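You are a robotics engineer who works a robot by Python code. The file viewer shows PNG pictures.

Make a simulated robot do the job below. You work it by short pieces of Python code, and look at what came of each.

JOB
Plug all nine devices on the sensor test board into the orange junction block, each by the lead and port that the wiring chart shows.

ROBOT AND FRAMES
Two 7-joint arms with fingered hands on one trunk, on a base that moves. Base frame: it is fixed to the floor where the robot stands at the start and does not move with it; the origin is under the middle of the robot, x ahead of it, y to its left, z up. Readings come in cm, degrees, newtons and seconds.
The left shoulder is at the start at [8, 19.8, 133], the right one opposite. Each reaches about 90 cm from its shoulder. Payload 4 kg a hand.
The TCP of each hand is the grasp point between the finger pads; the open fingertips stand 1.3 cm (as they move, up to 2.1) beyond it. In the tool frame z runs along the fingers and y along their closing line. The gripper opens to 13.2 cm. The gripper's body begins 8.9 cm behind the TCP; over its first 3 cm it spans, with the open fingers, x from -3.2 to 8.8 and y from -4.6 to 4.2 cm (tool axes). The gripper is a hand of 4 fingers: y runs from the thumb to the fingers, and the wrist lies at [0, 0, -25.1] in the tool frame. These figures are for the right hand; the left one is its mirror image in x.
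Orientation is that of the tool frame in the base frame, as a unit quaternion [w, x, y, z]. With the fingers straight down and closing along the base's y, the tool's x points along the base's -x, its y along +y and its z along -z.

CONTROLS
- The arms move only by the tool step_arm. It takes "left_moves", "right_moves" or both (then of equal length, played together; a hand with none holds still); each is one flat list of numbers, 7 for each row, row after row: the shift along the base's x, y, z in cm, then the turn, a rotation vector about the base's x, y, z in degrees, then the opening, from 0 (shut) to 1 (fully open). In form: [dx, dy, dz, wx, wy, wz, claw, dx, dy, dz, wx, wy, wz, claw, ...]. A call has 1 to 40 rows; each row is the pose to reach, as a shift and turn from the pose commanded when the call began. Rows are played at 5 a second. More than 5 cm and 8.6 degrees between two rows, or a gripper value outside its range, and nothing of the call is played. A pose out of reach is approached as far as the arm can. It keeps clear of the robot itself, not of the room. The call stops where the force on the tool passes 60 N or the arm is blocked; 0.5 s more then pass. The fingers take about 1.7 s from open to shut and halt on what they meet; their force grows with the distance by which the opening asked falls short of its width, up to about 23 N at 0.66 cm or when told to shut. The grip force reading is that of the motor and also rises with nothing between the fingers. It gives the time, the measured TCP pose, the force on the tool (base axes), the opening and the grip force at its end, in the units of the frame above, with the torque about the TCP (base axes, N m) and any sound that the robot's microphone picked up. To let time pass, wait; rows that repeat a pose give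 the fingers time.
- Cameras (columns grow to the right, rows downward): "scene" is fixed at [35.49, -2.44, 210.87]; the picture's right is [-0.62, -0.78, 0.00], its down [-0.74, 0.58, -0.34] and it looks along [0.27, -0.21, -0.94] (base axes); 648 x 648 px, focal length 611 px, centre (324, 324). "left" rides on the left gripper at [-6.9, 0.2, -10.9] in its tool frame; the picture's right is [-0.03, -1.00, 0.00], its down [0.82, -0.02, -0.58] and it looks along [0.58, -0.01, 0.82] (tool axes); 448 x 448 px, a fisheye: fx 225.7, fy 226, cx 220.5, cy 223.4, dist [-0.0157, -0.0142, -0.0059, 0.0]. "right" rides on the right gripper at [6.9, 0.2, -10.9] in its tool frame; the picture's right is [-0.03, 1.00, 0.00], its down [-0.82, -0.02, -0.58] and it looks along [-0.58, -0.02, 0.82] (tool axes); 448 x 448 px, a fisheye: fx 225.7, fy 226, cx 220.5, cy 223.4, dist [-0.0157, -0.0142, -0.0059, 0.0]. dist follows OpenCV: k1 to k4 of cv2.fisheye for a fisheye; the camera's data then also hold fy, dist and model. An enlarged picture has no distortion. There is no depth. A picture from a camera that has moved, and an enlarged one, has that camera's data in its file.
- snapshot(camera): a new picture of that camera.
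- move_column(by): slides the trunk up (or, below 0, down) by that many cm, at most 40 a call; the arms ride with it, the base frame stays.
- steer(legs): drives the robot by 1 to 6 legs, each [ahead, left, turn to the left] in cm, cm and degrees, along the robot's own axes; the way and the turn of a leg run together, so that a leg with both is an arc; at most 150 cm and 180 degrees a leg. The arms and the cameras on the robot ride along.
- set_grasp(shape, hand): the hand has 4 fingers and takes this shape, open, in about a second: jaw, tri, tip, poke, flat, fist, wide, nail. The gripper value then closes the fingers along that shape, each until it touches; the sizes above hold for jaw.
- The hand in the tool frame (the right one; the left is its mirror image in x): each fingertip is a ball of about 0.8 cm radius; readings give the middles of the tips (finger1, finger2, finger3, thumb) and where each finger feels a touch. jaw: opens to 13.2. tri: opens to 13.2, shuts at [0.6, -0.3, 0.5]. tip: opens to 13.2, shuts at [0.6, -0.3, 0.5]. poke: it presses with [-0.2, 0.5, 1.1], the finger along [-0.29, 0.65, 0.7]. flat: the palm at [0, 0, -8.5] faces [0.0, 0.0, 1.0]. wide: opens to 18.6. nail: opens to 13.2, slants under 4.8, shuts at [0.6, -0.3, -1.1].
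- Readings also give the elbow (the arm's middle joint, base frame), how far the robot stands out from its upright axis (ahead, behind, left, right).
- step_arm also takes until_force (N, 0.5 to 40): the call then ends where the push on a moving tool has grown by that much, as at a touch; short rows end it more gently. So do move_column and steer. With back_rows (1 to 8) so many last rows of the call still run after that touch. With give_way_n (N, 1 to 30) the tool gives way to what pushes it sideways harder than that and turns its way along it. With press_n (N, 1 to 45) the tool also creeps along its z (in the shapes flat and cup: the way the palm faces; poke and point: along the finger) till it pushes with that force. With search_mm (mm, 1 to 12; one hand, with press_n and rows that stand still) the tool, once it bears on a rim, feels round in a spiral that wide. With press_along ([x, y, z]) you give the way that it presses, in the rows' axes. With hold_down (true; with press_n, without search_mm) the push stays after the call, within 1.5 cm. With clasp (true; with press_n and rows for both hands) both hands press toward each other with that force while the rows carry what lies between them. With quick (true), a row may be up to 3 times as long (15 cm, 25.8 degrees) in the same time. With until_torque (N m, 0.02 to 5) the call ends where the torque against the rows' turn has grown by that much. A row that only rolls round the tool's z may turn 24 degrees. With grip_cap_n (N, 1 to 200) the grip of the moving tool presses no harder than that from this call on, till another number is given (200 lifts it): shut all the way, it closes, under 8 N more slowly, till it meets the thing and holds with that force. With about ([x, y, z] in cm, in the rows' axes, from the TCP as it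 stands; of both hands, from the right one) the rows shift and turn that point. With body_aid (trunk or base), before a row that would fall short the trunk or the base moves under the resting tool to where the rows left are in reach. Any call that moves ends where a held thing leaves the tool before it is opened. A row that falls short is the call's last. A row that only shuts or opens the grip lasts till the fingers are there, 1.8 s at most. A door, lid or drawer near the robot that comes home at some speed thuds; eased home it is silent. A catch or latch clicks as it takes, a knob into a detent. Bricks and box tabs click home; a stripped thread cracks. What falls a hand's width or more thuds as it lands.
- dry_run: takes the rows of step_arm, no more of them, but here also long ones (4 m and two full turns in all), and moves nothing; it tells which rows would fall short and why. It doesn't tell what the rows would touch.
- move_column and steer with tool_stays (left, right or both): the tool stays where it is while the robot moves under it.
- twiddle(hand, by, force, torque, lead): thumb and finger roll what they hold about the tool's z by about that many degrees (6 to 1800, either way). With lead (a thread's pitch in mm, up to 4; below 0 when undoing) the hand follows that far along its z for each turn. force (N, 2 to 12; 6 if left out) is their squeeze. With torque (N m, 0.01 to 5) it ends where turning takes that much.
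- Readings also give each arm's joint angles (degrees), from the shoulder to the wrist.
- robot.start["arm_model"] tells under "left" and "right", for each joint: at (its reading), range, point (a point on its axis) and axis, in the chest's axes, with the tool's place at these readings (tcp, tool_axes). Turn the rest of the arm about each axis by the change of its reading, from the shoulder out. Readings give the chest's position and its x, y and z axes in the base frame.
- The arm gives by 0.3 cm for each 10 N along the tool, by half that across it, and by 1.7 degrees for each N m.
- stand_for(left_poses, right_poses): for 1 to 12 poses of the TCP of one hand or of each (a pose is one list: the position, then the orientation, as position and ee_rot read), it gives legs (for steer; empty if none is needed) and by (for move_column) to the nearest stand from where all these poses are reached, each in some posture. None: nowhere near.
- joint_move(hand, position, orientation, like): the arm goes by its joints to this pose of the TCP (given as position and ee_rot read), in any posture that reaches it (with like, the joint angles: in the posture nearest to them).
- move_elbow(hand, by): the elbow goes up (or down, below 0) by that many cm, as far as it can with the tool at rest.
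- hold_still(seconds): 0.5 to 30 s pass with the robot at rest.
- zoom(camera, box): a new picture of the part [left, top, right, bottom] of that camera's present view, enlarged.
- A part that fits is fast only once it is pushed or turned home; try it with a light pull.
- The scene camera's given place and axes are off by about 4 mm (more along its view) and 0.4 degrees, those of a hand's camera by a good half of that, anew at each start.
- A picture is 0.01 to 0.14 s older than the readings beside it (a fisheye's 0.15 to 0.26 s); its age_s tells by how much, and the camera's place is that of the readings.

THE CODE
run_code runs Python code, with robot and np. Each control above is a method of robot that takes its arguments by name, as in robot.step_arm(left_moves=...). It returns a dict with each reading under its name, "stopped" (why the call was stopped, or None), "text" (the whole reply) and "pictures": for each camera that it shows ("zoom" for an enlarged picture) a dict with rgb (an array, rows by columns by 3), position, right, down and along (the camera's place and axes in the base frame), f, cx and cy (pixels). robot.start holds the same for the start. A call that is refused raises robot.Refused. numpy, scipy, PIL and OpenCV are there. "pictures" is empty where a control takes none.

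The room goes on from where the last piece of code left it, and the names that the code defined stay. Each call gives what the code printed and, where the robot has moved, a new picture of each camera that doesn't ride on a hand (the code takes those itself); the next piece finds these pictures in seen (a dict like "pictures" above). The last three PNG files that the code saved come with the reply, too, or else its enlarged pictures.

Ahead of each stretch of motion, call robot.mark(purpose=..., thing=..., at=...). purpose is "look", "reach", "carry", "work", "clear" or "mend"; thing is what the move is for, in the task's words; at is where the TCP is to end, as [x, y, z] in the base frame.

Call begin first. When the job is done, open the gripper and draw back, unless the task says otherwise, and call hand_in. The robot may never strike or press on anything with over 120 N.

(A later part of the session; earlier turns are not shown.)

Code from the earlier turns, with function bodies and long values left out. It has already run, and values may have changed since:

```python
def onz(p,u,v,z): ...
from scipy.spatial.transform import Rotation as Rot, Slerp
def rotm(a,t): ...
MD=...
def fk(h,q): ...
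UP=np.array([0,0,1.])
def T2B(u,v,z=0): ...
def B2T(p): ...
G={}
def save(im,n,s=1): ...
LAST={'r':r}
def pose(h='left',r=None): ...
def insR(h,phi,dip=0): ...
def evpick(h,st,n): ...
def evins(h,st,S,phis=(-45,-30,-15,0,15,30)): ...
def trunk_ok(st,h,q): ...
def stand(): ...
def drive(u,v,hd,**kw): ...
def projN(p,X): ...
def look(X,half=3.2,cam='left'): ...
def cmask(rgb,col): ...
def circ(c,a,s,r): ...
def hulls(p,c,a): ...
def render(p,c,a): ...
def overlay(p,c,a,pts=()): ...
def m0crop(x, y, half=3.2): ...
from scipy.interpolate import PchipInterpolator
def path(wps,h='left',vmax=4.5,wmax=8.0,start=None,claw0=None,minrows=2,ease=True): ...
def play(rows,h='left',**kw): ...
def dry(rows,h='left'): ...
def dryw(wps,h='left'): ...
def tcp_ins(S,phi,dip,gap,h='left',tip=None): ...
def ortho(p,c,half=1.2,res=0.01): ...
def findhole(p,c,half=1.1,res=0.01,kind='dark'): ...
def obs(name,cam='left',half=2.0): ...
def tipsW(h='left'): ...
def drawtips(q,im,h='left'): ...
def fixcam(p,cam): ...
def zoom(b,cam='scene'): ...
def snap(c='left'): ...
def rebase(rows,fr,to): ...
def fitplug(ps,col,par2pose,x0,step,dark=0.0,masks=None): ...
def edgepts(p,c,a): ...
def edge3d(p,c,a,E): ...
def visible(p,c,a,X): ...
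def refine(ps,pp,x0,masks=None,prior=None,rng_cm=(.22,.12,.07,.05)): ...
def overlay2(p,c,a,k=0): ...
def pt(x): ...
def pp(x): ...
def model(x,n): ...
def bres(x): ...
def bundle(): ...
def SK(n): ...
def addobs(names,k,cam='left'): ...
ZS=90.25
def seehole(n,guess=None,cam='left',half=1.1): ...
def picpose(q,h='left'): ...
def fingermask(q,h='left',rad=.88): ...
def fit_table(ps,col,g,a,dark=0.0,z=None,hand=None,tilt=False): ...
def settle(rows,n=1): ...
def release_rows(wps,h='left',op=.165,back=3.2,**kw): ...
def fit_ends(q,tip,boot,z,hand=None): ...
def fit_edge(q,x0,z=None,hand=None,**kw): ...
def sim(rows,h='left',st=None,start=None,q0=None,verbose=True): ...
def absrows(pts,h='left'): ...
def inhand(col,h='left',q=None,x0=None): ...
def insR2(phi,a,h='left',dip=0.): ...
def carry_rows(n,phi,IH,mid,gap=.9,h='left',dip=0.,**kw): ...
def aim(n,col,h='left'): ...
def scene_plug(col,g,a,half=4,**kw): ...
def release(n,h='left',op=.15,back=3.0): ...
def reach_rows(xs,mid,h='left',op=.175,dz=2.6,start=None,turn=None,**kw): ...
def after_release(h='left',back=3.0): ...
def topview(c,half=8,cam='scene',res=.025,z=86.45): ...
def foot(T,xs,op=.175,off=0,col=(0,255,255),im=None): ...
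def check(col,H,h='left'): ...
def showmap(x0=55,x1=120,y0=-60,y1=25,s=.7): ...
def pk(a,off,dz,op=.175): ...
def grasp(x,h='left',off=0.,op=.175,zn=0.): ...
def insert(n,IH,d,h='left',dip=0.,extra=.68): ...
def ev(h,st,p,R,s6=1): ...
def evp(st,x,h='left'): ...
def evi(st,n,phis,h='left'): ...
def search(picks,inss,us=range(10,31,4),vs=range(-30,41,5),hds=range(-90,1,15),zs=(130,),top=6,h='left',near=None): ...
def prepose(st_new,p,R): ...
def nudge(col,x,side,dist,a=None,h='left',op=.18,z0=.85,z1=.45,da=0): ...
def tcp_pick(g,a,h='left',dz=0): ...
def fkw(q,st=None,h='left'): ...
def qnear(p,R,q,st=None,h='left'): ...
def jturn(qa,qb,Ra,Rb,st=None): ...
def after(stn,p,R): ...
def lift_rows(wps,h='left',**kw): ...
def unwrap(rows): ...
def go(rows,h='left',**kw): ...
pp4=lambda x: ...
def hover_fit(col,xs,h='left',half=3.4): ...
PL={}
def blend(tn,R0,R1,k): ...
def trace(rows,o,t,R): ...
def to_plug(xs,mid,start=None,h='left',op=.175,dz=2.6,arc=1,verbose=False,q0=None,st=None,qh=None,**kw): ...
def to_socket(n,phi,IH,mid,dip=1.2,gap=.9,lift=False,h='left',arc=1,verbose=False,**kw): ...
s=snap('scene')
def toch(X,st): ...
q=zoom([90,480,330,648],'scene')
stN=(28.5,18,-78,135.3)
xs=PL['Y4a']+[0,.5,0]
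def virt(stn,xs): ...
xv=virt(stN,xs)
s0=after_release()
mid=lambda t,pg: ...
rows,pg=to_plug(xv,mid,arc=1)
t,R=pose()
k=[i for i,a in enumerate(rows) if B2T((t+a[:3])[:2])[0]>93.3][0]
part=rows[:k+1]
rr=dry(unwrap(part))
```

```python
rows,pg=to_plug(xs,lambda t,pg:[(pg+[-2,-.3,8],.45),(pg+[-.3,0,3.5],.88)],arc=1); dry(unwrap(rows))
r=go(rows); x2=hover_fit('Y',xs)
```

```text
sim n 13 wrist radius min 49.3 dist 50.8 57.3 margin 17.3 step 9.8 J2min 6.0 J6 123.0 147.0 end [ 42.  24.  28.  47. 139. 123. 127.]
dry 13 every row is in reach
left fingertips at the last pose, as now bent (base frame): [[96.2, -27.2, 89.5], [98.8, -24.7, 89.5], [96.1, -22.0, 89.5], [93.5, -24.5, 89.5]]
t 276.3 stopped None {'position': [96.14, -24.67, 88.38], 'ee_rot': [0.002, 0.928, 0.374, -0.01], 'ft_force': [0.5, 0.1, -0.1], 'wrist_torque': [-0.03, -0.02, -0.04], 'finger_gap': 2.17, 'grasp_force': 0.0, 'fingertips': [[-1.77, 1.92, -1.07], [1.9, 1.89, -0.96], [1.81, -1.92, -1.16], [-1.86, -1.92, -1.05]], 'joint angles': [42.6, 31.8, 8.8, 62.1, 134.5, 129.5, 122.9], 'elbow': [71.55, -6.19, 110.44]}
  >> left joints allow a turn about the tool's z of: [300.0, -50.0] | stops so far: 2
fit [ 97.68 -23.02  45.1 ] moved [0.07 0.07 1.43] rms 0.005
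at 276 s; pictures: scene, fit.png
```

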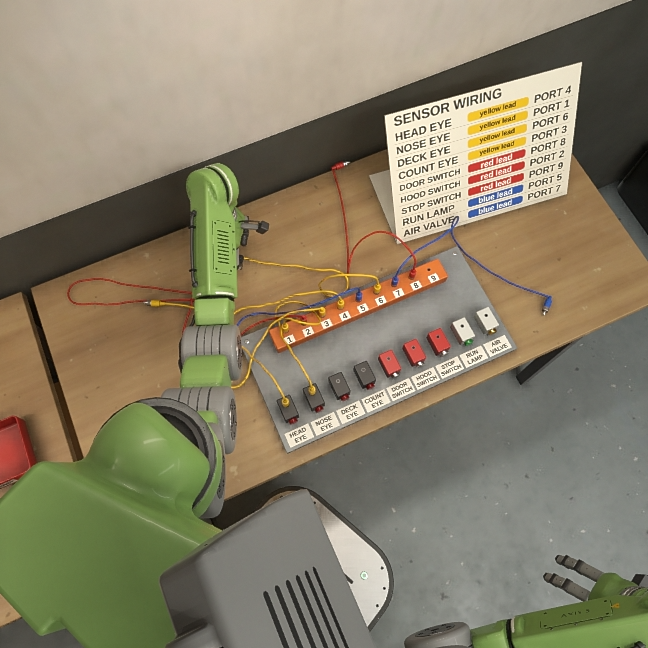

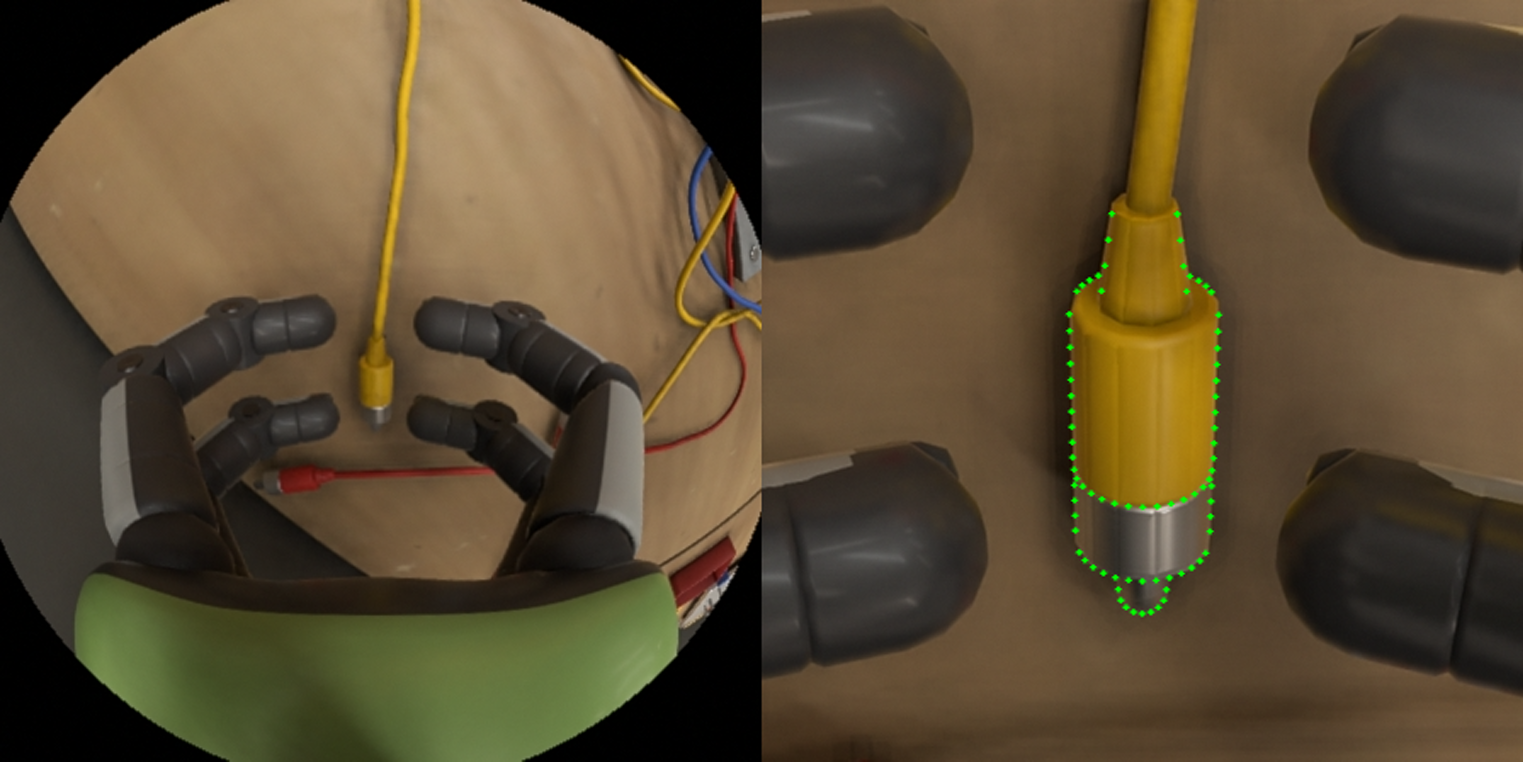

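```python
r=grasp(x2); IH=inhand('Y'); print(IH['x'].round(2),IH['zg'],IH['rms']); save(np.hstack([snap('left')['rgb'],IH['im']]),'fit',1.5)
mid=lambda t,p2:[(t+[-1,0,8],.12),(T2B(90,-7,102),.42),(T2B(78,-11.5,106),.7),(T2B(67,-11,105),.9),(p2+[.2,-.3,4.5],.99)]
rows,p2=to_socket('D3',5,IH,mid,lift=True,verbose=True,dip=-3,wmax=8.2); dry(unwrap(rows))
```

```text
t 277.3 stopped None {'position': [96.22, -24.41, 85.91], 'ee_rot': [0.006, 0.925, 0.381, -0.009], 'ft_force': [-0.1, 0.2, 0.2], 'wrist_torque': [-0.01, 0.01, 0.01], 'finger_gap': 2.18, 'grasp_force': 0.0, 'fingertips': [[-1.77, 1.92, -1.07], [1.9, 1.89, -0.96], [1.81, -1.92, -1.16], [-1.86, -1.92, -1.05]], 'joint angles': [42.9, 32.5, 5.7, 60.6, 138.9, 122.4, 128.0], 'elbow': [71.23, -6.07, 109.98]}
  >> left joints allow a turn about the tool's z of: [300.0, -40.0] | stops so far: 2
t 279.3 stopped None {'position': [96.26, -24.37, 85.72], 'ee_rot': [0.007, 0.924, 0.381, -0.009], 'ft_force': [0.8, -0.2, 2.1], 'mean force': [0.04, -0.06, 2.06], 'wrist_torque': [-0.01, -0.02, 0.03], 'finger_gap': 0.4, 'grasp_force': 5.2, 'fingertips': [[-1.78, 0.62, -1.01], [1.85, 1.28, -1.12], [1.86, -1.3, -1.08], [-1.94, -0.89, -1.08]], 'touch': [[-1.77, 0.64, -0.3], [1.77, 0.72, -1.11], [1.74, -0.71, -1.1], [-1.82, -0.95, -0.39]], 'joint angles': [42.9, 32.4, 5.7, 60.7, 139.0, 122.2, 128.0], 'elbow': [71.6, -6.05, 109.93]}
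  >> left joints allow a turn about the tool's z of: [300.0, -40.0] | stops so far: 2
[ 2.42 -0.03 -3.14  0.43  0.29] 0.3651178142898738 0.008963165164371472
sim n 35 wrist radius min 33.3 dist 47.1 57.9 margin 3.6 step 10.1 J2min -31.0 J6 122.0 160.0 end [-47. -27.  70.  24.  32. 155. -41.]
[99.3 -0.7] 86.3 wrist [99. -0.] 111.0 r 53.0 [ 43.  29.  13.  57. 139. 122. 128.]
[99.3 -0.7] 87.1 wrist [99. -0.] 112.0 r 53.0 [ 43.  29.  12.  58. 138. 124. 127.]
[99.3 -0.7] 88.3 wrist [99. -0.] 113.0 r 53.0 [ 43.  28.  16.  57. 136. 127. 126.]
[99.3 -0.7] 89.1 wrist [100.  -1.] 114.0 r 53.0 [ 42.  27.  20.  54. 134. 128. 121.]
[99.1 -0.7] 90.7 wrist [100.  -2.] 116.0 r 54.0 [ 40.  29.  21.  53. 127. 134. 111.]
[98.8 -0.8] 92.1 wrist [99. -4.] 117.0 r 54.0 [ 39.  27.  28.  48. 123. 136. 103.]
[98.4 -0.9] 93.4 wrist [99. -5.] 118.0 r 54.0 [ 37.  26.  33.  43. 118. 139.  95.]
[98. -1.] 94.6 wrist [98. -7.] 119.0 r 55.0 [ 35.  25.  40.  36. 115. 139.  89.]
[97.4 -1.4] 95.7 wrist [97. -9.] 120.0 r 55.0 [ 33.  25.  46.  29. 111. 139.  83.]
[96.7 -2. ] 96.7 wrist [ 96. -11.] 120.0 r 55.0 [ 31.  25.  48.  27. 106. 142.  75.]
[95.8 -2.7] 97.7 wrist [ 95. -13.] 120.0 r 55.0 [ 28.  25.  50.  26. 101. 144.  68.]
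[94.9 -3.6] 98.6 wrist [ 93. -15.] 121.0 r 55.0 [ 25.  24.  52.  25.  95. 146.  60.]
[93.9 -4.4] 99.5 wrist [ 91. -17.] 121.0 r 54.0 [ 22.  23.  57.  19.  93. 145.  56.]
[92.8 -5.3] 100.3 wrist [ 89. -18.] 121.0 r 54.0 [ 20.  21.  59.  18.  89. 147.  49.]
[91.7 -6. ] 101.0 wrist [ 86. -20.] 121.0 r 53.0 [ 17.  19.  62.  18.  85. 148.  42.]
[90.5 -6.7] 101.7 wrist [ 84. -21.] 121.0 r 53.0 [ 14.  17.  65.  17.  81. 149.  35.]
[89.3 -7.3] 102.4 wrist [ 81. -22.] 121.0 r 52.0 [ 11.  15.  66.  18.  76. 150.  28.]
[88.1 -7.9] 103.0 wrist [ 79. -24.] 120.0 r 52.0 [  8.  13.  67.  19.  70. 153.  19.]
[86.7 -8.5] 103.7 wrist [ 76. -25.] 120.0 r 51.0 [  5.  11.  70.  16.  66. 153.  15.]
[85.3 -9.1] 104.4 wrist [ 73. -25.] 119.0 r 50.0 [  1.   8.  71.  18.  61. 155.   7.]
[83.7 -9.7] 104.9 wrist [ 70. -26.] 118.0 r 49.0 [ -2.   5.  73.  19.  56. 156.  -1.]
[ 82.2 -10.3] 105.4 wrist [ 67. -26.] 118.0 r 48.0 [ -6.   2.  74.  21.  52. 157.  -8.]
[ 80.5 -10.8] 105.8 wrist [ 64. -26.] 117.0 r 47.0 [ -9.  -2.  75.  24.  49. 157. -14.]
[ 78.8 -11.3] 106.0 wrist [ 61. -25.] 116.0 r 46.0 [-13.  -6.  79.  23.  49. 155. -17.]
[ 77.  -11.7] 106.0 wrist [ 58. -25.] 115.0 r 45.0 [-16.  -9.  77.  27.  44. 155. -24.]
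[ 75.  -11.8] 105.9 wrist [ 55. -24.] 113.0 r 44.0 [-20. -12.  77.  29.  40. 157. -30.]
[ 72.7 -11.8] 105.8 wrist [ 51. -23.] 112.0 r 43.0 [-25. -16.  76.  32.  35. 158. -36.]
[ 70.5 -11.6] 105.6 wrist [ 48. -21.] 110.0 r 41.0 [-29. -20.  76.  34.  31. 159. -42.]
[ 68.4 -11.3] 105.3 wrist [ 45. -19.] 108.0 r 39.0 [-34. -24.  76.  37.  28. 160. -48.]
[ 66.5 -10.9] 104.8 wrist [ 42. -17.] 107.0 r 38.0 [-38. -27.  74.  41.  26. 159. -53.]
[ 64.6 -10.2] 103.3 wrist [ 40. -15.] 104.0 r 36.0 [-43. -30.  72.  41.  23. 160. -56.]
[63.5 -9.6] 100.7 wrist [ 39. -12.] 100.0 r 34.0 [-46. -31.  69.  39.  25. 158. -54.]
[63.2 -9.4] 97.7 wrist [ 38. -12.] 96.0 r 33.0 [-47. -28.  67.  32.  29. 156. -47.]
[63.2 -9.3] 96.4 wrist [ 38. -12.] 95.0 r 33.0 [-47. -26.  66.  28.  31. 155. -44.]
[63.2 -9.3] 96.4 wrist [ 38. -12.] 95.0 r 33.0 [-47. -27.  70.  24.  32. 155. -41.]
dry 35 every row is in reach
left fingertips at the last pose, as now bent (base frame): [[58.2, -23.4, 98.0], [58.3, -22.8, 94.4], [57.9, -25.3, 94.5], [57.8, -24.9, 98.2]]
at 279 s; pictures: scene, fit.png
```

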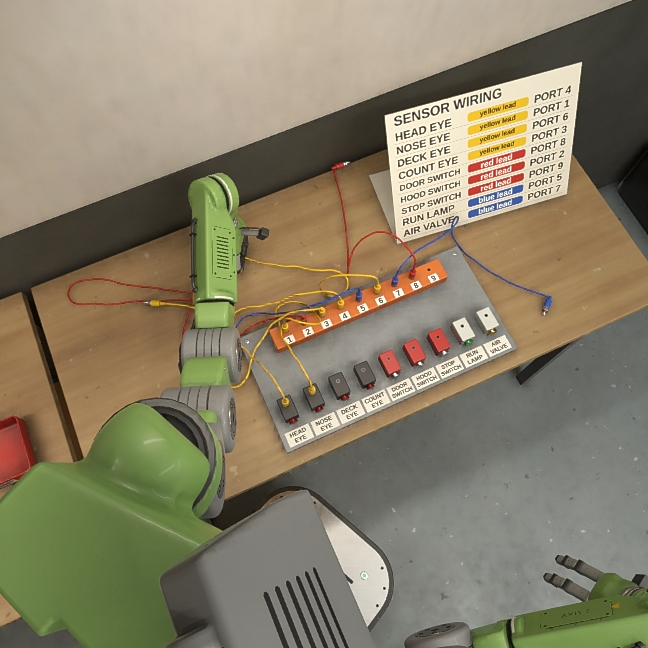

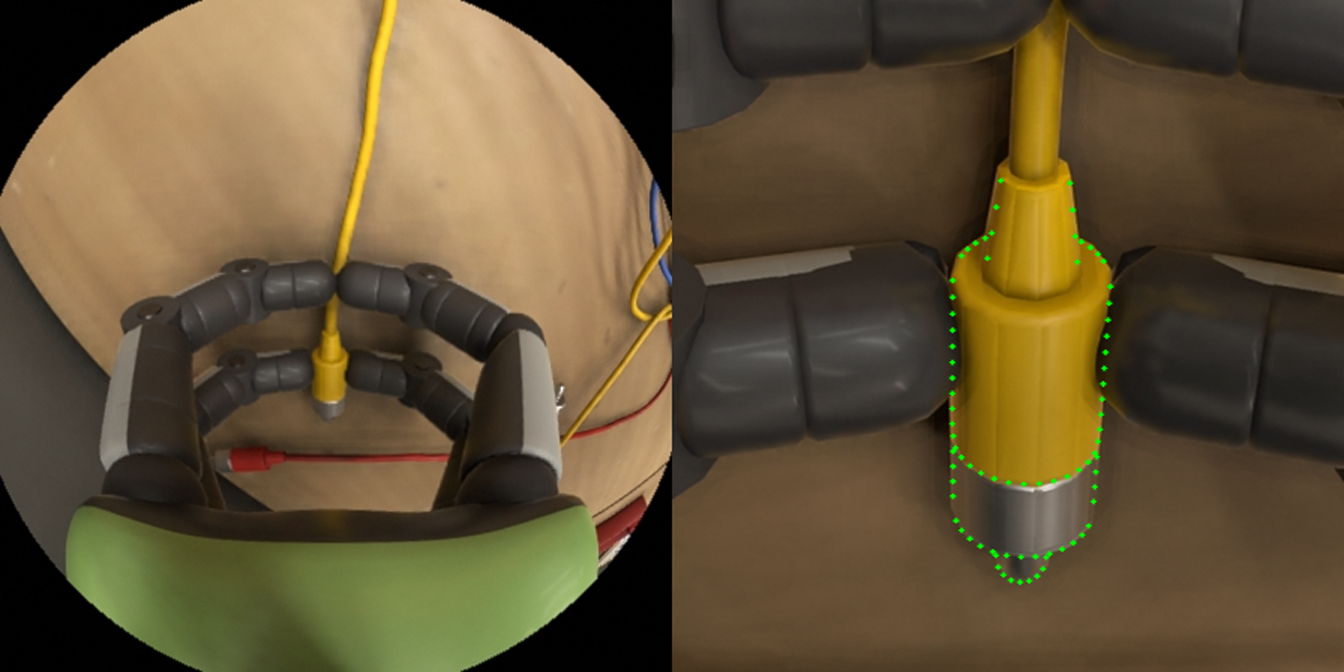

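```python
mid=lambda t,p2:[(t+[-1,0,8],.12),(T2B(90,-7.5,101.5),.44),(T2B(78,-12.5,105.5),.73),(T2B(67.5,-11.5,104),.92),(p2+[.2,-.3,4],.99)]
rows,p2=to_socket('D3',-2,IH,mid,lift=True,dip=-3,wmax=8.2); rr=dry(unwrap(rows))
robot.mark(purpose='carry',thing='yellow lead to DECK EYE',at=p2.tolist())
r=go(rows); IH,H,d=aim('D3','Y')
```

```text
sim n 35 wrist radius min 30.6 dist 45.1 57.9 margin 18.5 step 9.7 J2min -37.0 J6 122.0 145.0 end [-49. -33.  66.  37.  37. 145. -37.]
dry 35 every row is in reach
left fingertips at the last pose, as now bent (base frame): [[58.3, -23.4, 98.0], [58.5, -22.8, 94.4], [57.8, -25.3, 94.5], [57.7, -24.8, 98.2]]
t 287.1 stopped None {'position': [59.14, -24.28, 96.31], 'ee_rot': [0.717, 0.092, 0.683, -0.103], 'ft_force': [-0.2, 0.0, -0.5], 'wrist_torque': [-0.01, -0.01, 0.0], 'finger_gap': 0.32, 'grasp_force': 5.5, 'fingertips': [[-1.78, 0.62, -1.01], [1.85, 1.28, -1.12], [1.86, -1.3, -1.08], [-1.92, -0.88, -1.05]], 'touch': [None, [1.82, 0.76, -1.14], [1.82, -0.69, -1.14], None], 'joint angles': [-48.9, -34.5, 70.4, 31.7, 39.1, 143.6, -33.2], 'elbow': [51.17, 4.35, 109.96]}
  >> left joints allow a turn about the tool's z of: [150.0, -220.0] | stops so far: 2
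inhand [ 2.42 -0.05 -5.16  0.41  0.3 ] zg 0.37 rms 0.008 tilt [-0.04   0.009 -0.999] hole-model [0.32 0.3  0.04] 0.55 d [ 0.3   0.28 -0.99]
at 287 s; pictures: scene, fit.png
```

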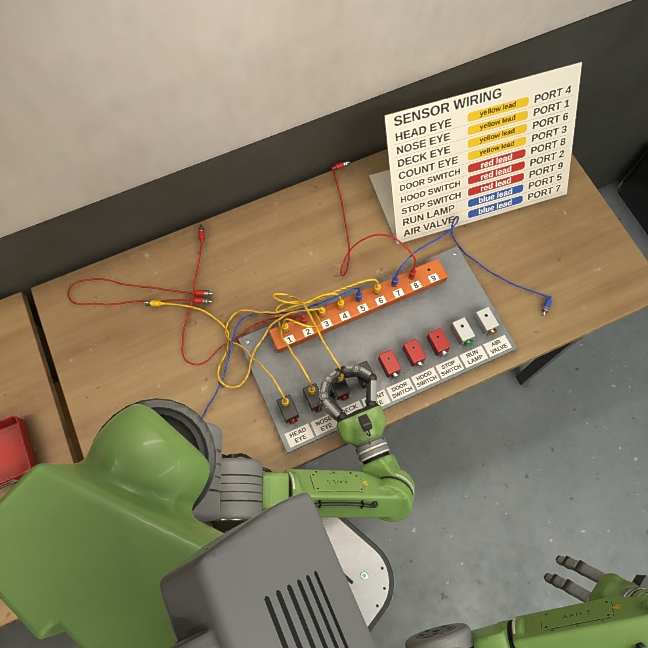

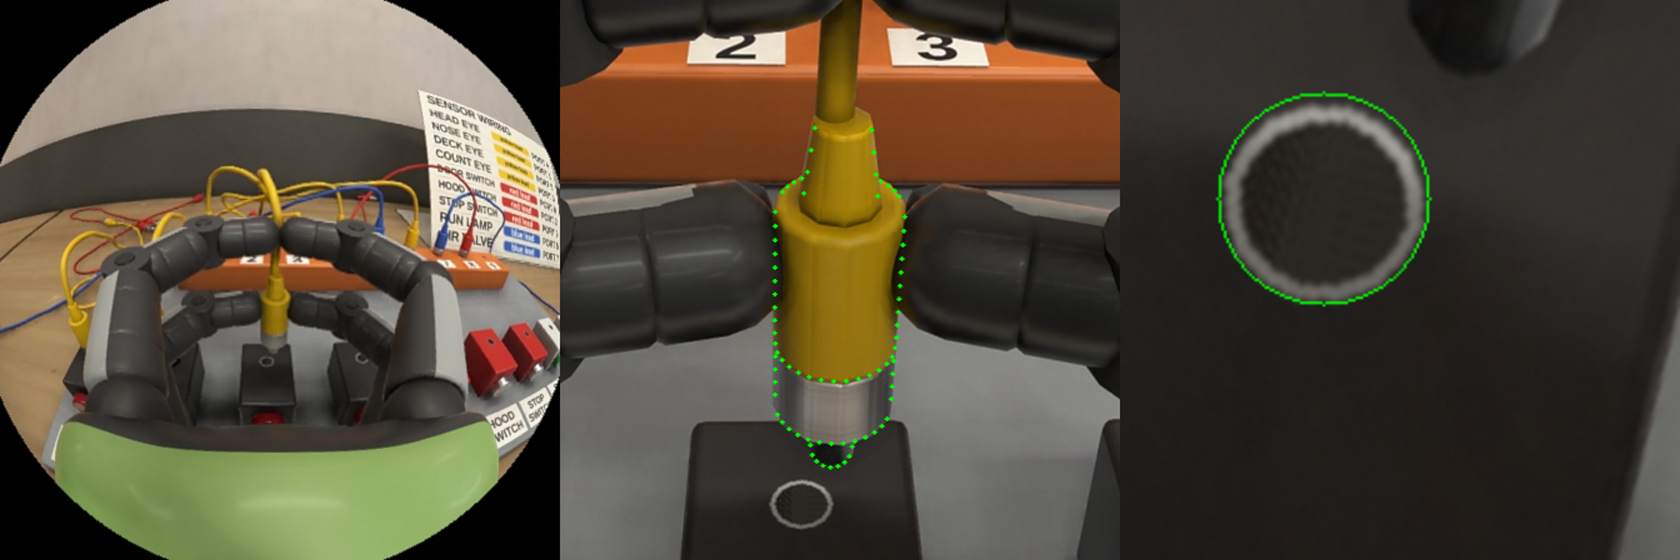

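```python
ok=insert('D3',IH,d,dip=-4); print(ok); I=check('Y',H); showmap(55,115,-65,20,.7)
```

```text
t 289.4 stopped stopped in row 9 (left hand): the force on the tool changed by as much as was asked; the commanded pose now lies on the row's line, as far along as the tool got {'position': [59.43, -24.04, 94.76], 'ee_rot': [0.724, 0.092, 0.676, -0.103], 'ft_force': [-0.7, -1.5, -1.0], 'wrist_torque': [-0.05, -0.05, -0.02], 'finger_gap': 0.28, 'grasp_force': 10.1, 'fingertips': [[-1.78, 0.62, -1.01], [1.8, 1.24, -1.19], [1.83, -1.25, -1.12], [-1.92, -0.88, -1.05]], 'touch': [None, [1.75, 0.54, -1.1], [1.81, -0.67, -1.07], None], 'joint angles': [-49.0, -31.8, 66.8, 29.7, 38.7, 144.1, -31.1], 'elbow': [50.84, 3.55, 109.34]}
  >> left joints allow a turn about the tool's z of: [150.0, -220.0] | stops so far: 2 | stopped in row 9 (left hand): the force on the tool changed by as much as was asked; the commanded pose now lies on the row's line, as far along as the tool got
depth 0.58
t 291.2 stopped stopped in row 6 (left hand): the force on the tool changed by as much as was asked; the commanded pose now lies on the row's line, as far along as the tool got {'position': [59.34, -24.05, 94.53], 'ee_rot': [0.726, 0.094, 0.673, -0.106], 'ft_force': [1.4, -0.9, 4.0], 'wrist_torque': [0.05, -0.02, 0.0], 'finger_gap': 0.12, 'grasp_force': 22.0, 'fingertips': [[-1.78, 0.62, -1.01], [1.82, 1.03, -1.19], [1.82, -1.23, -1.19], [-1.96, -0.76, -1.02]], 'touch': [None, [1.9, 0.62, -1.13], [1.77, -0.75, -1.22], None], 'joint angles': [-49.1, -31.2, 65.8, 29.4, 38.6, 143.9, -30.4], 'elbow': [50.88, 3.86, 109.16]}
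  >> left joints allow a turn about the tool's z of: [150.0, -220.0] | stops so far: 2 | stopped in row 6 (left hand): the force on the tool changed by as much as was asked; the commanded pose now lies on the row's line, as far along as the tool got
depth 0.81
False
after [ 2.68 -0.08 -5.23 -0.01  0.58] tip-hole [ 0.16 -0.26 -1.21] [-0.016  0.    -1.   ]
at 291 s; pictures: scene, fit.png, map.png
```

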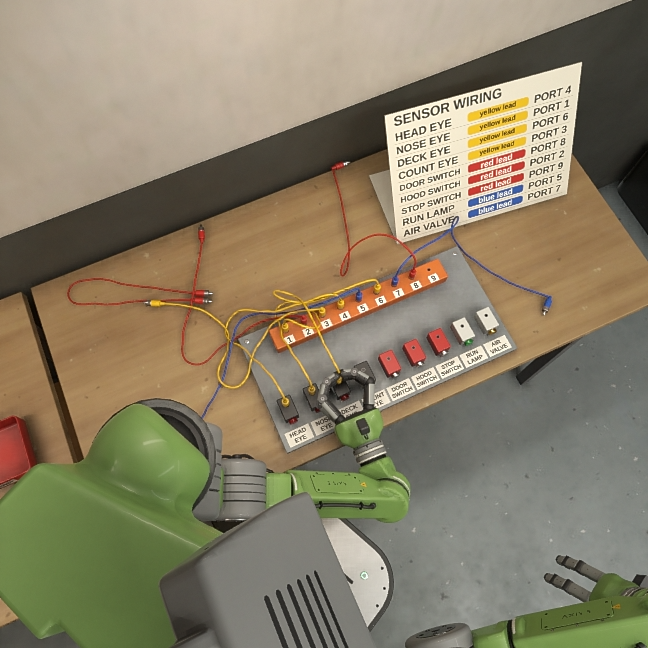

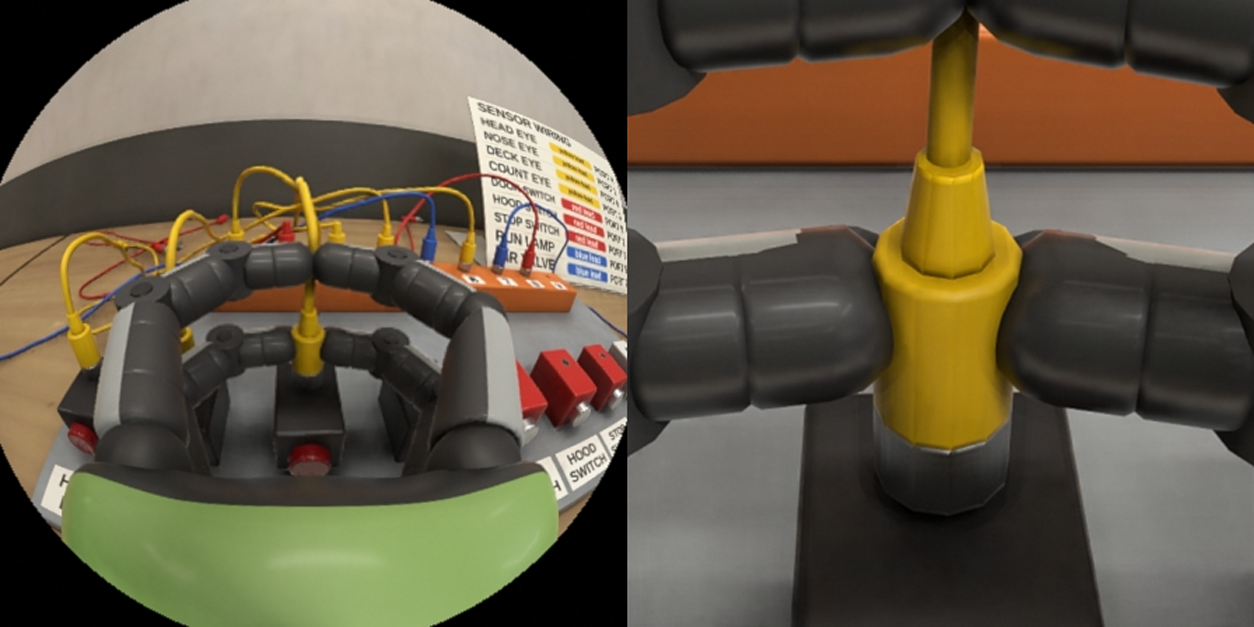

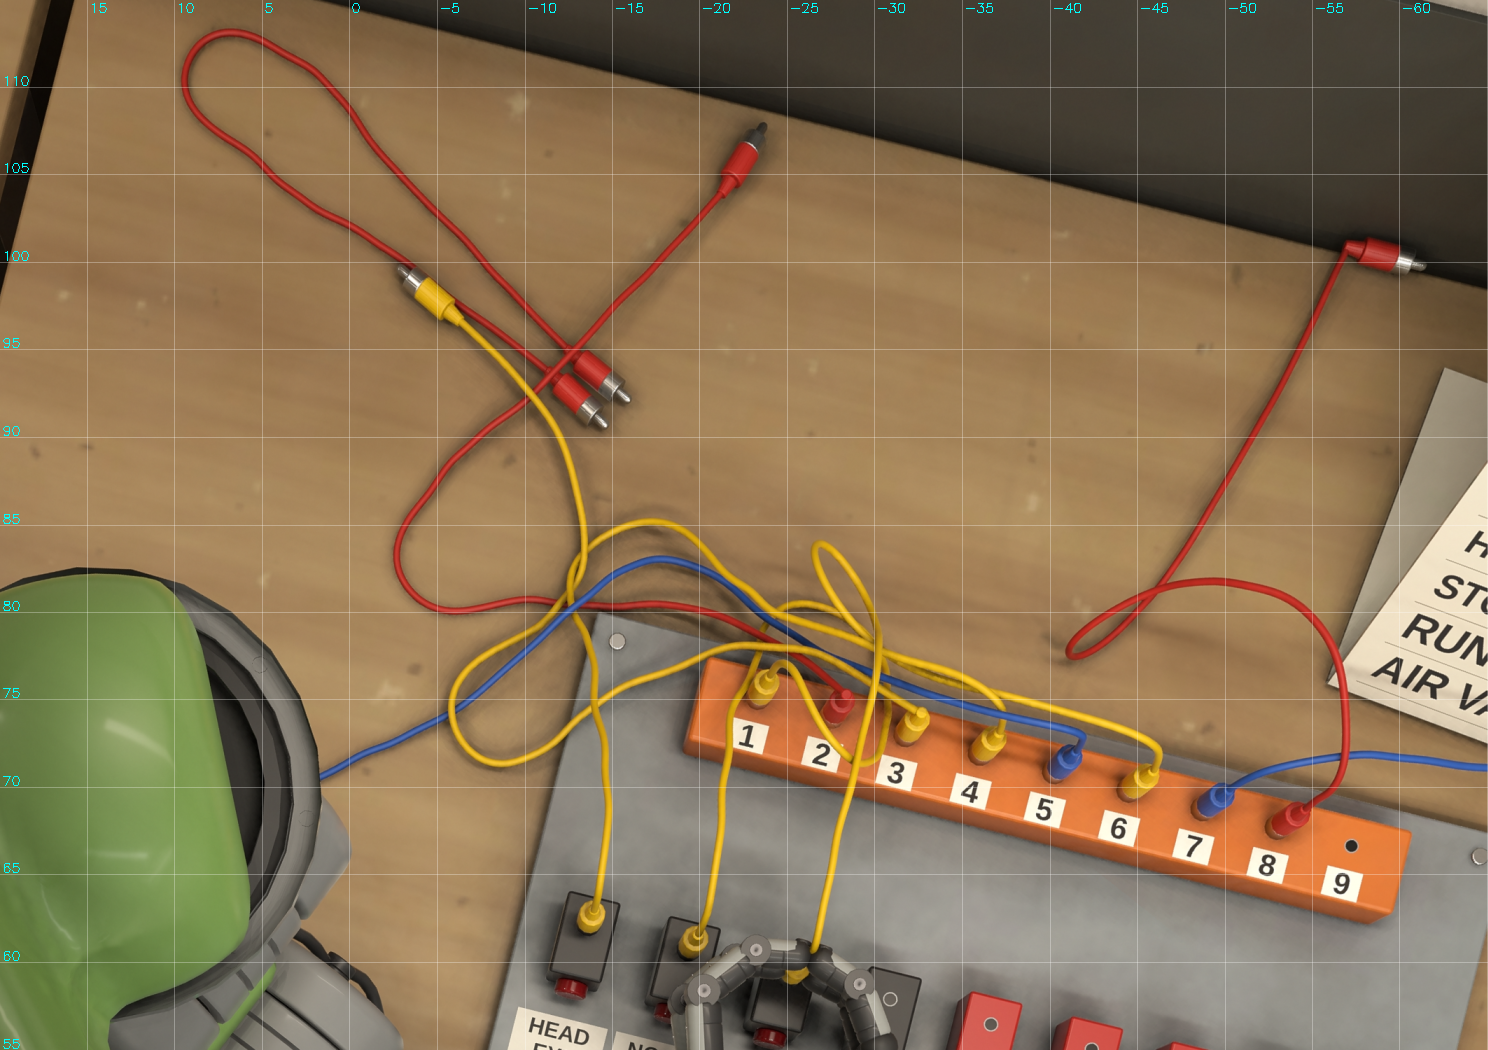

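```python
r=play([[.04*min(1,i/2),.12*min(1,i/2),-z,0,0,0,0] for i,z in enumerate(np.linspace(.05,.95,7),1)],until_force=19,grip_cap_n=22); I=check('Y',H)
```

```text
t 292.9 stopped None {'position': [59.41, -24.04, 93.98], 'ee_rot': [0.726, 0.091, 0.673, -0.108], 'ft_force': [2.2, 0.0, 21.0], 'wrist_torque': [0.08, 0.14, -0.01], 'finger_gap': 0.11, 'grasp_force': 21.7, 'fingertips': [[-1.78, 0.62, -1.01], [1.82, 1.03, -1.19], [1.82, -1.23, -1.19], [-1.96, -0.76, -1.02]], 'touch': [None, [1.78, 0.64, -1.08], [1.83, -0.68, -1.21], None], 'joint angles': [-49.0, -30.1, 64.4, 29.2, 39.2, 143.2, -28.9], 'elbow': [50.71, 3.4, 108.96]}
  >> left joints allow a turn about the tool's z of: [150.0, -210.0] | heard: snap | stops so far: 2
after [ 2.5  -0.05 -8.93 -0.65  0.57] tip-hole [-0.14 -0.23 -1.33] [-0.08  -0.003 -0.997]
at 293 s; pictures: scene, fit.png
```

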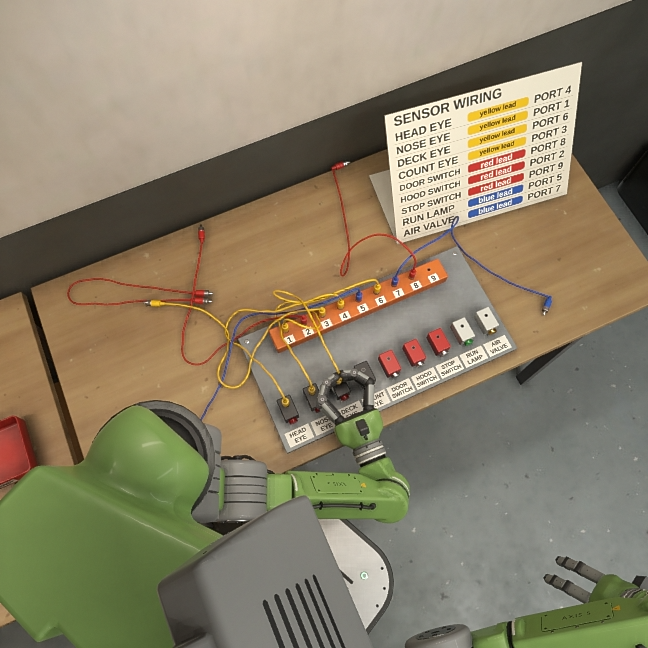

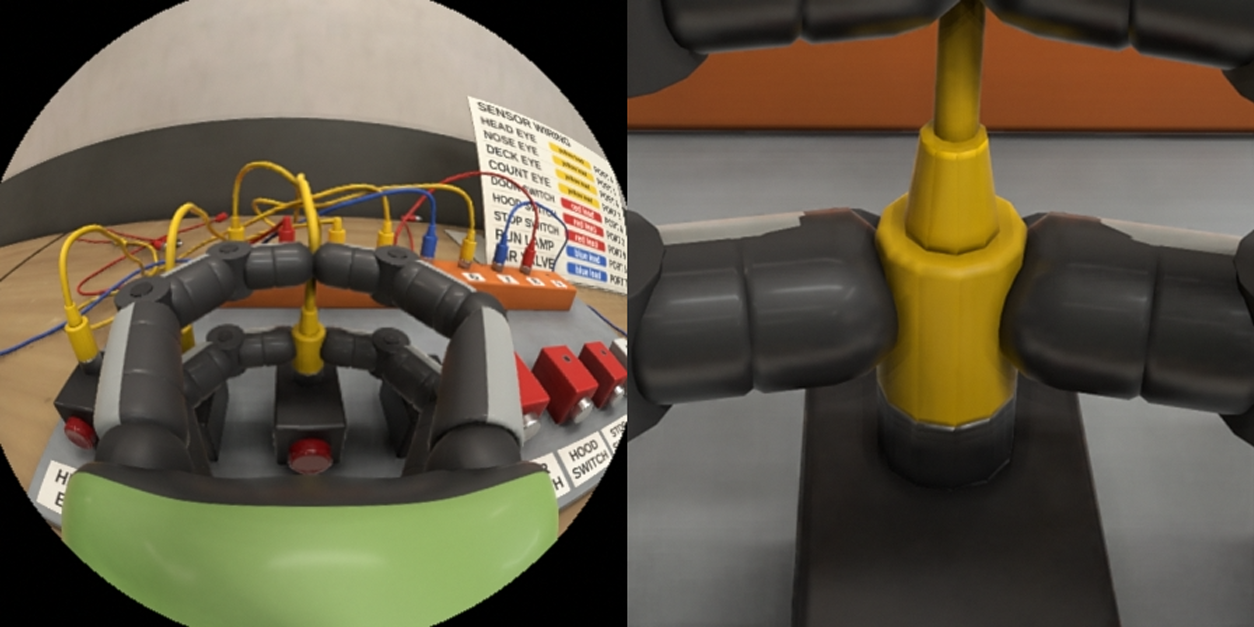

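```python
xs,im=scene_plug('Y',[97.9,-4.9],50); xs=xs+[0,.3,0]; print(xs)
s0=after_release()
mid=lambda t,pg:[(t+[0,0,7.5],.06),(T2B(67,-5,106),.22),(T2B(80,5,104.5),.5),(pg+[-3,-3,9],.8),(pg+[-.2,-.2,3.5],.97)]
rows,pg=to_plug(xs,mid,start=s0,verbose=True,claw0=.15,arc=1,wmax=8.2); dry(unwrap(rebase(rows,s0,pose())))
```

```text
[97.43903682 -4.31871968 47.8505029 ]
sim n 32 wrist radius min 32.1 dist 40.7 51.3 margin -22.7 step 25.5 J2min -39.0 J6 128.0 177.0 end [ 62.  -5.  55.  51. 135. 128. 109.]
[60.4 -9. ] 96.9 wrist [35. -9.] 96.0 r 32.0 [-53. -30.  71.  26.  29. 158. -42.]
[60.4 -9. ] 101.3 wrist [ 36. -11.] 101.0 r 34.0 [-52. -34.  84.  23.  19. 170. -54.]
[60.7 -8.9] 103.2 wrist [ 36. -13.] 104.0 r 36.0 [-49. -30. 101.  -2.  20. 177. -48.]
[61.9 -8.1] 104.5 wrist [ 38. -15.] 107.0 r 36.0 [-46. -26. 110. -16.  29. 172. -36.]
[63.8 -7. ] 105.4 wrist [ 41. -16.] 109.0 r 36.0 [-41. -29. 114. -15.  31. 173. -32.]
[65.8 -5.8] 105.9 wrist [ 44. -16.] 111.0 r 36.0 [-36. -33. 116.  -8.  31. 173. -31.]
[67.5 -4.7] 106.0 wrist [ 47. -17.] 113.0 r 36.0 [-32. -35. 117.  -4.  35. 172. -27.]
[69.  -3.6] 105.9 wrist [ 50. -17.] 114.0 r 37.0 [-27. -35. 118.  -3.  37. 172. -23.]
[70.7 -2.3] 105.8 wrist [ 53. -17.] 115.0 r 37.0 [-22. -37. 116.   2.  34. 175. -23.]
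[72.3 -1. ] 105.7 wrist [ 56. -17.] 116.0 r 37.0 [-17. -38. 115.   8.  36. 176. -21.]
[74.   0.3] 105.5 wrist [ 59. -16.] 117.0 r 37.0 [-12. -39. 114.  13.  40. 173. -16.]
[75.6  1.6] 105.3 wrist [ 63. -16.] 118.0 r 37.0 [ -6. -39. 112.  17.  45. 170. -11.]
[77.2  2.9] 105.0 wrist [ 66. -14.] 119.0 r 37.0 [ -1. -38. 110.  22.  49. 168.  -7.]
[78.8  4.1] 104.7 wrist [ 69. -13.] 120.0 r 38.0 [  4. -37. 108.  25.  53. 167.  -3.]
[80.3  5.2] 104.4 wrist [ 73. -12.] 121.0 r 38.0 [ 10. -35. 108.  25.  60. 163.   4.]
[81.8  6.3] 104.0 wrist [ 76. -10.] 122.0 r 39.0 [ 15. -31. 105.  26.  62. 163.   8.]
[83.4  7.3] 103.5 wrist [79. -9.] 122.0 r 40.0 [ 19. -27. 101.  27.  65. 163.  11.]
[85.1  8.4] 102.8 wrist [82. -7.] 122.0 r 41.0 [ 24. -23.  99.  25.  71. 159.  20.]
[86.7  9.4] 102.0 wrist [85. -5.] 122.0 r 42.0 [ 28. -19.  94.  28.  74. 160.  23.]
[88.2 10.3] 101.1 wrist [87. -3.] 122.0 r 43.0 [ 33. -15.  91.  27.  80. 156.  31.]
[89.6 11.3] 100.2 wrist [90. -1.] 122.0 r 44.0 [ 37. -12.  88.  27.  86. 153.  39.]
[90.8 12.2] 99.2 wrist [92.  1.] 122.0 r 45.0 [ 40.  -9.  85.  27.  92. 151.  46.]
[91.8 13. ] 98.3 wrist [93.  4.] 121.0 r 46.0 [ 44.  -7.  79.  32.  95. 151.  50.]
[92.5 13.7] 97.4 wrist [94.  6.] 121.0 r 46.0 [ 47.  -6.  77.  33. 101. 149.  58.]
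[93.1 14.5] 96.5 wrist [95.  8.] 121.0 r 46.0 [ 50.  -5.  75.  34. 106. 147.  66.]
[93.6 15.3] 95.8 wrist [95. 10.] 120.0 r 46.0 [ 53.  -5.  74.  36. 111. 144.  73.]
[94. 16.] 94.9 wrist [96. 12.] 120.0 r 46.0 [ 55.  -5.  72.  38. 117. 142.  81.]
[94.3 16.6] 93.7 wrist [96. 14.] 119.0 r 46.0 [ 58.  -5.  68.  41. 122. 139.  89.]
[94.5 17. ] 92.1 wrist [95. 16.] 117.0 r 45.0 [ 60.  -5.  63.  46. 127. 136.  97.]
[94.6 17.3] 89.7 wrist [95. 17.] 115.0 r 45.0 [ 61.  -5.  57.  50. 132. 131. 105.]
[94.7 17.3] 88.4 wrist [95. 18.] 113.0 r 45.0 [ 62.  -5.  55.  51. 135. 128. 109.]
[94.7 17.3] 88.4 wrist [95. 18.] 113.0 r 45.0 [ 62.  -5.  55.  51. 135. 128. 109.]
dry 32 left hand would fall short: row 3, 4, 5, 6, 7, 8, 9, 10, 11, 12, 13, 14, 15, 16, 17, 18, 19, 20, 21, 22 (row 3: joint 3, 6 at its end (1 is at the shoulder); short by 1.9 cm and 8.0 degrees; another posture of the arm reaches the last pose; with body_aid the robot looks for a place from which the rows are in reach)
left fingertips at the last pose, as now bent (base frame): [[95.2, -7.4, 89.0], [98.1, -5.0, 89.1], [96.4, -3.5, 89.1], [94.1, -6.5, 89.0]]
at 293 s; pictures: scene, 1021_zoom.png
```

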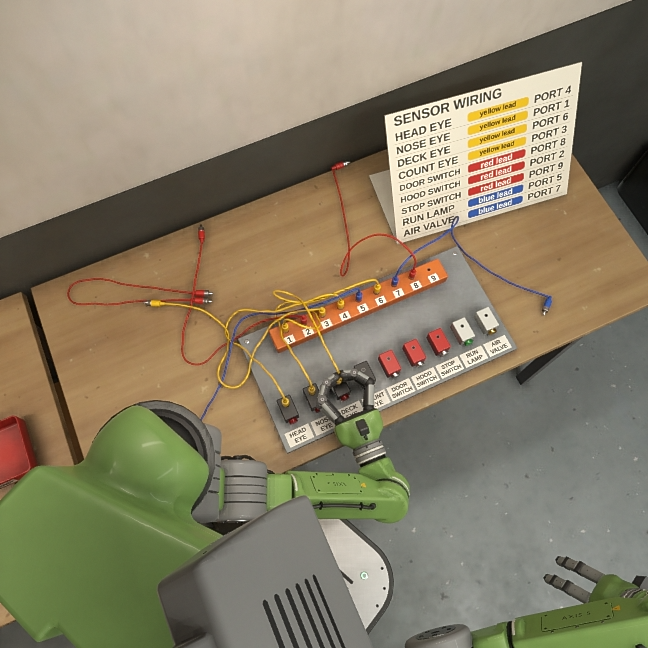

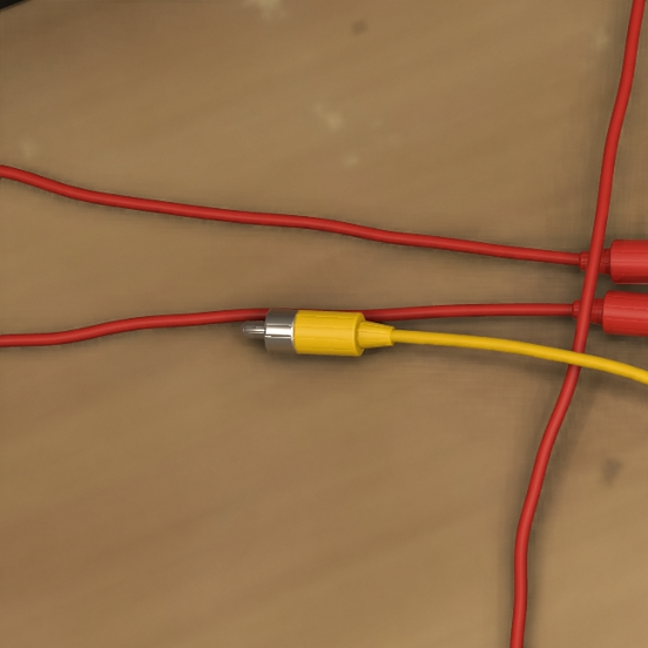

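```python
from scipy.sparse import lil_matrix
def plan(P,R0,R1,qa,qb,st=None,N=12,h='left',w0=None,J6=142,rad=32,hold=(0.,0.),ez=104):
    """P: TCP waypoints (first = start). Returns waypoints (pos,R) whose turn keeps the joints easy."""
    st=st or stand(); P=np.array(P,float); d=np.linalg.norm(np.diff(P,axis=0),axis=1); T=np.r_[0,np.cumsum(d)]/d.sum(); f=PchipInterpolator(T,P)
    s=np.linspace(0,1,N+2); X=f(s); C=rotm(UP,np.radians(st[2])); O=T2B(st[0],st[1],st[3]); rg=MD[h]['rg']; sh=G[h]['P'][1]
    e0=P[0]-fkw(qa,st)[0]; e1=P[-1]-fkw(qb,st)[0]; Xc=[(x-e0*(1-a)-e1*a-O)@C for x,a in zip(X,s)]
    Q0=np.array([qa+(qb-qa)*a for a in s[1:-1]]); Ra=fk(h,qa)[1]; Rb=fk(h,qb)[1]
    wt=np.ones(N+1); wt[0]=1+hold[0]; wt[-1]=1+hold[1]
    def res(x):
        Q=np.r_[[qa],x.reshape(N,7),[qb]]; out=[]; Rs=[Ra]; blk=[]
        for i in range(1,N+1):
            p,R,PP,A=fk(h,Q[i]); Rs.append(R); W=PP[5]-sh; m=np.minimum(Q[i]-rg[:,0],rg[:,1]-Q[i])
            blk.append(np.r_[(p-Xc[i])*8,np.maximum(0,20-m)*.8,max(0,Q[i,5]-J6)*1.5,max(0,40-Q[i,5]),max(0,-29-Q[i,1])*1.5,max(0,rad-np.hypot(*W[:2]))*3,max(0,np.linalg.norm(W)-59)*4,max(0,R[2,2]-.05)*80,max(0,ez-PP[3][2]-O[2])*2])
        Rs.append(Rb)
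        for i in range(N+1): out.append(np.r_[(Q[i+1]-Q[i])*.18*wt[i],np.degrees(Rot.from_matrix(Rs[i+1]@Rs[i].T).as_rotvec())*.3*wt[i]])
        return np.r_[np.concatenate(blk),np.concatenate(out)]
    nb=17; S=lil_matrix((N*nb+(N+1)*10,N*7))
    for i in range(N): S[i*nb:(i+1)*nb,i*7:i*7+7]=1; S[N*nb+i*10:N*nb+(i+2)*10,i*7:i*7+7]=1
    import scipy.optimize as so
    o=so.least_squares(res,Q0.ravel(),jac_sparsity=S,max_nfev=80,x_scale=10.); Q=o.x.reshape(N,7)
    Ea=Rot.from_matrix(R0@(C@Ra).T).as_rotvec(); Eb=Rot.from_matrix(R1@(C@Rb).T).as_rotvec()
    return [(X[i+1],Rot.from_rotvec(Ea*(1-s[i+1])+Eb*s[i+1]).as_matrix()@fkw(Q[i],st)[1]) for i in range(N)]+[(P[-1],R1)],Q
def reach2(xs,mid,start=None,st=None,q0=None,op=.175,dz=2.6,verbose=False,qh=None,claw0=None,h='left',pk={},**kw):
    t,R=start or pose(h); st=st or stand(); qa=qnear(t,R,np.array(LAST['r'][h+'_joint angles'] if q0 is None else q0,float),st)
    pg,Rg=tcp_pick(xs[:2],xs[2],h,dz=dz); qb=ev(h,st,pg,Rg)[1] if qh is None else qnear(pg,Rg,np.array(qh,float),st)
    wps,Q=plan([t]+list(mid(t,pg))+[pg],R,Rg,qa,qb,st,**{'hold':(1.,1.),**pk})
    rows=settle(path([(p,Rr,op) for p,Rr in wps],h,start=(t,R),claw0=claw0,wmax=8.2,**kw)); o=sim(rows,h,st=st,start=(t,R),q0=qa)
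    if verbose: trace(rows,o,t,R)
    return rows,pg
def carry2(n,phi,IH,mid,dip=1.2,gap=.9,lift=True,verbose=False,h='left',pk={},**kw):
    t,R=pose(h); R2=insR2(phi,IH['a'],h,dip); S=SK(n).copy(); S[2]=ZS; p2=S+gap*UP-R2@IH['tip']; p0=t+[0,0,2.6*lift]
    qa=qnear(p0,R,np.array(LAST['r'][h+'_joint angles'])); q2=ev(h,stand(),p2,R2)[1]
    wps,Q=plan([p0]+list(mid(t,p2))+[p2],R,R2,qa,q2,**{'hold':(.5,2.),**pk})
    rows=settle(lift_rows(wps,h,wmax=8.2,**kw) if lift else path([(p,Rr,0) for p,Rr in wps],h,claw0=0,wmax=8.2,**kw)); o=sim(rows,h)
    if verbose: trace(rows,o,t,R)
    return rows,p2
mid=lambda t,pg:[t+[0,0,7],T2B(67,-6,105.5),T2B(80,4,104),pg+[-3,-3,9],pg+[-.2,-.2,3.5]]
rows,pg=reach2(xs,mid,start=s0,verbose=True,claw0=.15); dry(unwrap(rebase(rows,s0,pose())))
```

```text
sim n 33 wrist radius min 29.0 dist 40.3 50.7 margin 10.9 step 13.1 J2min -42.0 J6 135.0 153.0 end [ 62.   1.  40.  64. 130. 135. 103.]
[60.4 -9. ] 97.0 wrist [36. -7.] 95.0 r 31.0 [-55. -33.  71.  29.  32. 153. -38.]
[60.5 -9. ] 100.5 wrist [36. -6.] 99.0 r 30.0 [-56. -40.  72.  43.  30. 150. -37.]
[60.7 -8.9] 102.0 wrist [36. -6.] 100.0 r 29.0 [-55. -41.  69.  51.  29. 150. -34.]
[61.2 -8.7] 103.1 wrist [36. -6.] 102.0 r 29.0 [-55. -42.  68.  57.  30. 148. -27.]
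[62.6 -8.1] 104.3 wrist [38. -7.] 103.0 r 29.0 [-51. -42.  69.  57.  27. 150. -23.]
[64.8 -7.1] 105.2 wrist [40. -8.] 104.0 r 29.0 [-47. -42.  65.  63.  27. 148. -18.]
[66.7 -6.1] 105.4 wrist [42. -8.] 104.0 r 29.0 [-43. -40.  62.  66.  27. 148. -12.]
[68.4 -5.1] 105.4 wrist [44. -9.] 104.0 r 29.0 [-39. -37.  57.  70.  27. 147.  -6.]
[70.1 -4. ] 105.4 wrist [ 46. -10.] 104.0 r 30.0 [-35. -37.  58.  69.  27. 147.   2.]
[71.8 -2.8] 105.3 wrist [ 48. -10.] 104.0 r 30.0 [-30. -37.  57.  69.  27. 147.   9.]
[73.4 -1.5] 105.1 wrist [ 50. -11.] 104.0 r 30.0 [-26. -36.  58.  68.  28. 146.  17.]
[75.1 -0.1] 104.9 wrist [ 52. -11.] 104.0 r 30.0 [-22. -35.  55.  70.  30. 145.  24.]
[76.6  1.3] 104.6 wrist [ 55. -11.] 105.0 r 31.0 [-18. -33.  54.  72.  32. 144.  31.]
[78.1  2.4] 104.4 wrist [ 57. -11.] 106.0 r 31.0 [-14. -32.  52.  75.  36. 143.  36.]
[79.4  3.6] 104.1 wrist [ 59. -11.] 108.0 r 32.0 [-10. -30.  51.  78.  40. 142.  41.]
[80.8  4.6] 103.8 wrist [ 62. -11.] 109.0 r 32.0 [ -5. -29.  50.  80.  44. 142.  45.]
[82.1  5.6] 103.5 wrist [ 64. -10.] 111.0 r 33.0 [ -1. -27.  50.  82.  47. 142.  49.]
[83.4  6.5] 103.1 wrist [ 67. -10.] 112.0 r 33.0 [  3. -25.  49.  83.  52. 142.  52.]
[84.7  7.4] 102.6 wrist [69. -9.] 114.0 r 34.0 [  8. -22.  47.  85.  56. 142.  55.]
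[86.1  8.4] 102.0 wrist [72. -8.] 115.0 r 35.0 [ 13. -21.  50.  83.  61. 142.  60.]
[87.3  9.3] 101.4 wrist [75. -6.] 116.0 r 35.0 [ 17. -20.  52.  82.  67. 141.  64.]
[88.6 10.2] 100.7 wrist [77. -5.] 117.0 r 36.0 [ 22. -19.  52.  81.  72. 142.  67.]
[89.7 11.1] 100.0 wrist [80. -3.] 118.0 r 37.0 [ 27. -17.  52.  81.  77. 142.  71.]
[90.7 11.9] 99.2 wrist [82. -1.] 119.0 r 37.0 [ 32. -17.  55.  78.  85. 141.  76.]
[91.6 12.8] 98.4 wrist [84.  2.] 119.0 r 38.0 [ 36. -16.  57.  75.  91. 140.  80.]
[92.4 13.6] 97.6 wrist [86.  4.] 120.0 r 39.0 [ 41. -15.  58.  73.  98. 140.  84.]
[93.  14.4] 96.6 wrist [88.  7.] 120.0 r 40.0 [ 46. -13.  57.  72. 104. 140.  88.]
[93.6 15.3] 95.7 wrist [90. 10.] 120.0 r 41.0 [ 50. -11.  58.  68. 111. 140.  92.]
[94.1 16.2] 94.5 wrist [91. 13.] 119.0 r 42.0 [ 55.  -9.  57.  66. 117. 139.  96.]
[94.4 16.9] 92.8 wrist [93. 16.] 118.0 r 43.0 [ 59.  -5.  51.  66. 123. 140.  99.]
[94.6 17.2] 89.8 wrist [94. 17.] 115.0 r 44.0 [ 61.  -1.  45.  64. 128. 136. 102.]
[94.7 17.3] 88.4 wrist [95. 18.] 113.0 r 45.0 [ 62.   1.  40.  64. 130. 135. 103.]
[94.7 17.3] 88.4 wrist [95. 18.] 113.0 r 45.0 [ 62.   1.  40.  64. 130. 135. 103.]
dry 33 every row is in reach
left fingertips at the last pose, as now bent (base frame): [[95.2, -7.4, 89.0], [98.1, -5.0, 89.1], [96.4, -3.5, 89.1], [94.1, -6.5, 89.0]]
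at 293 s; pictures: scene
```

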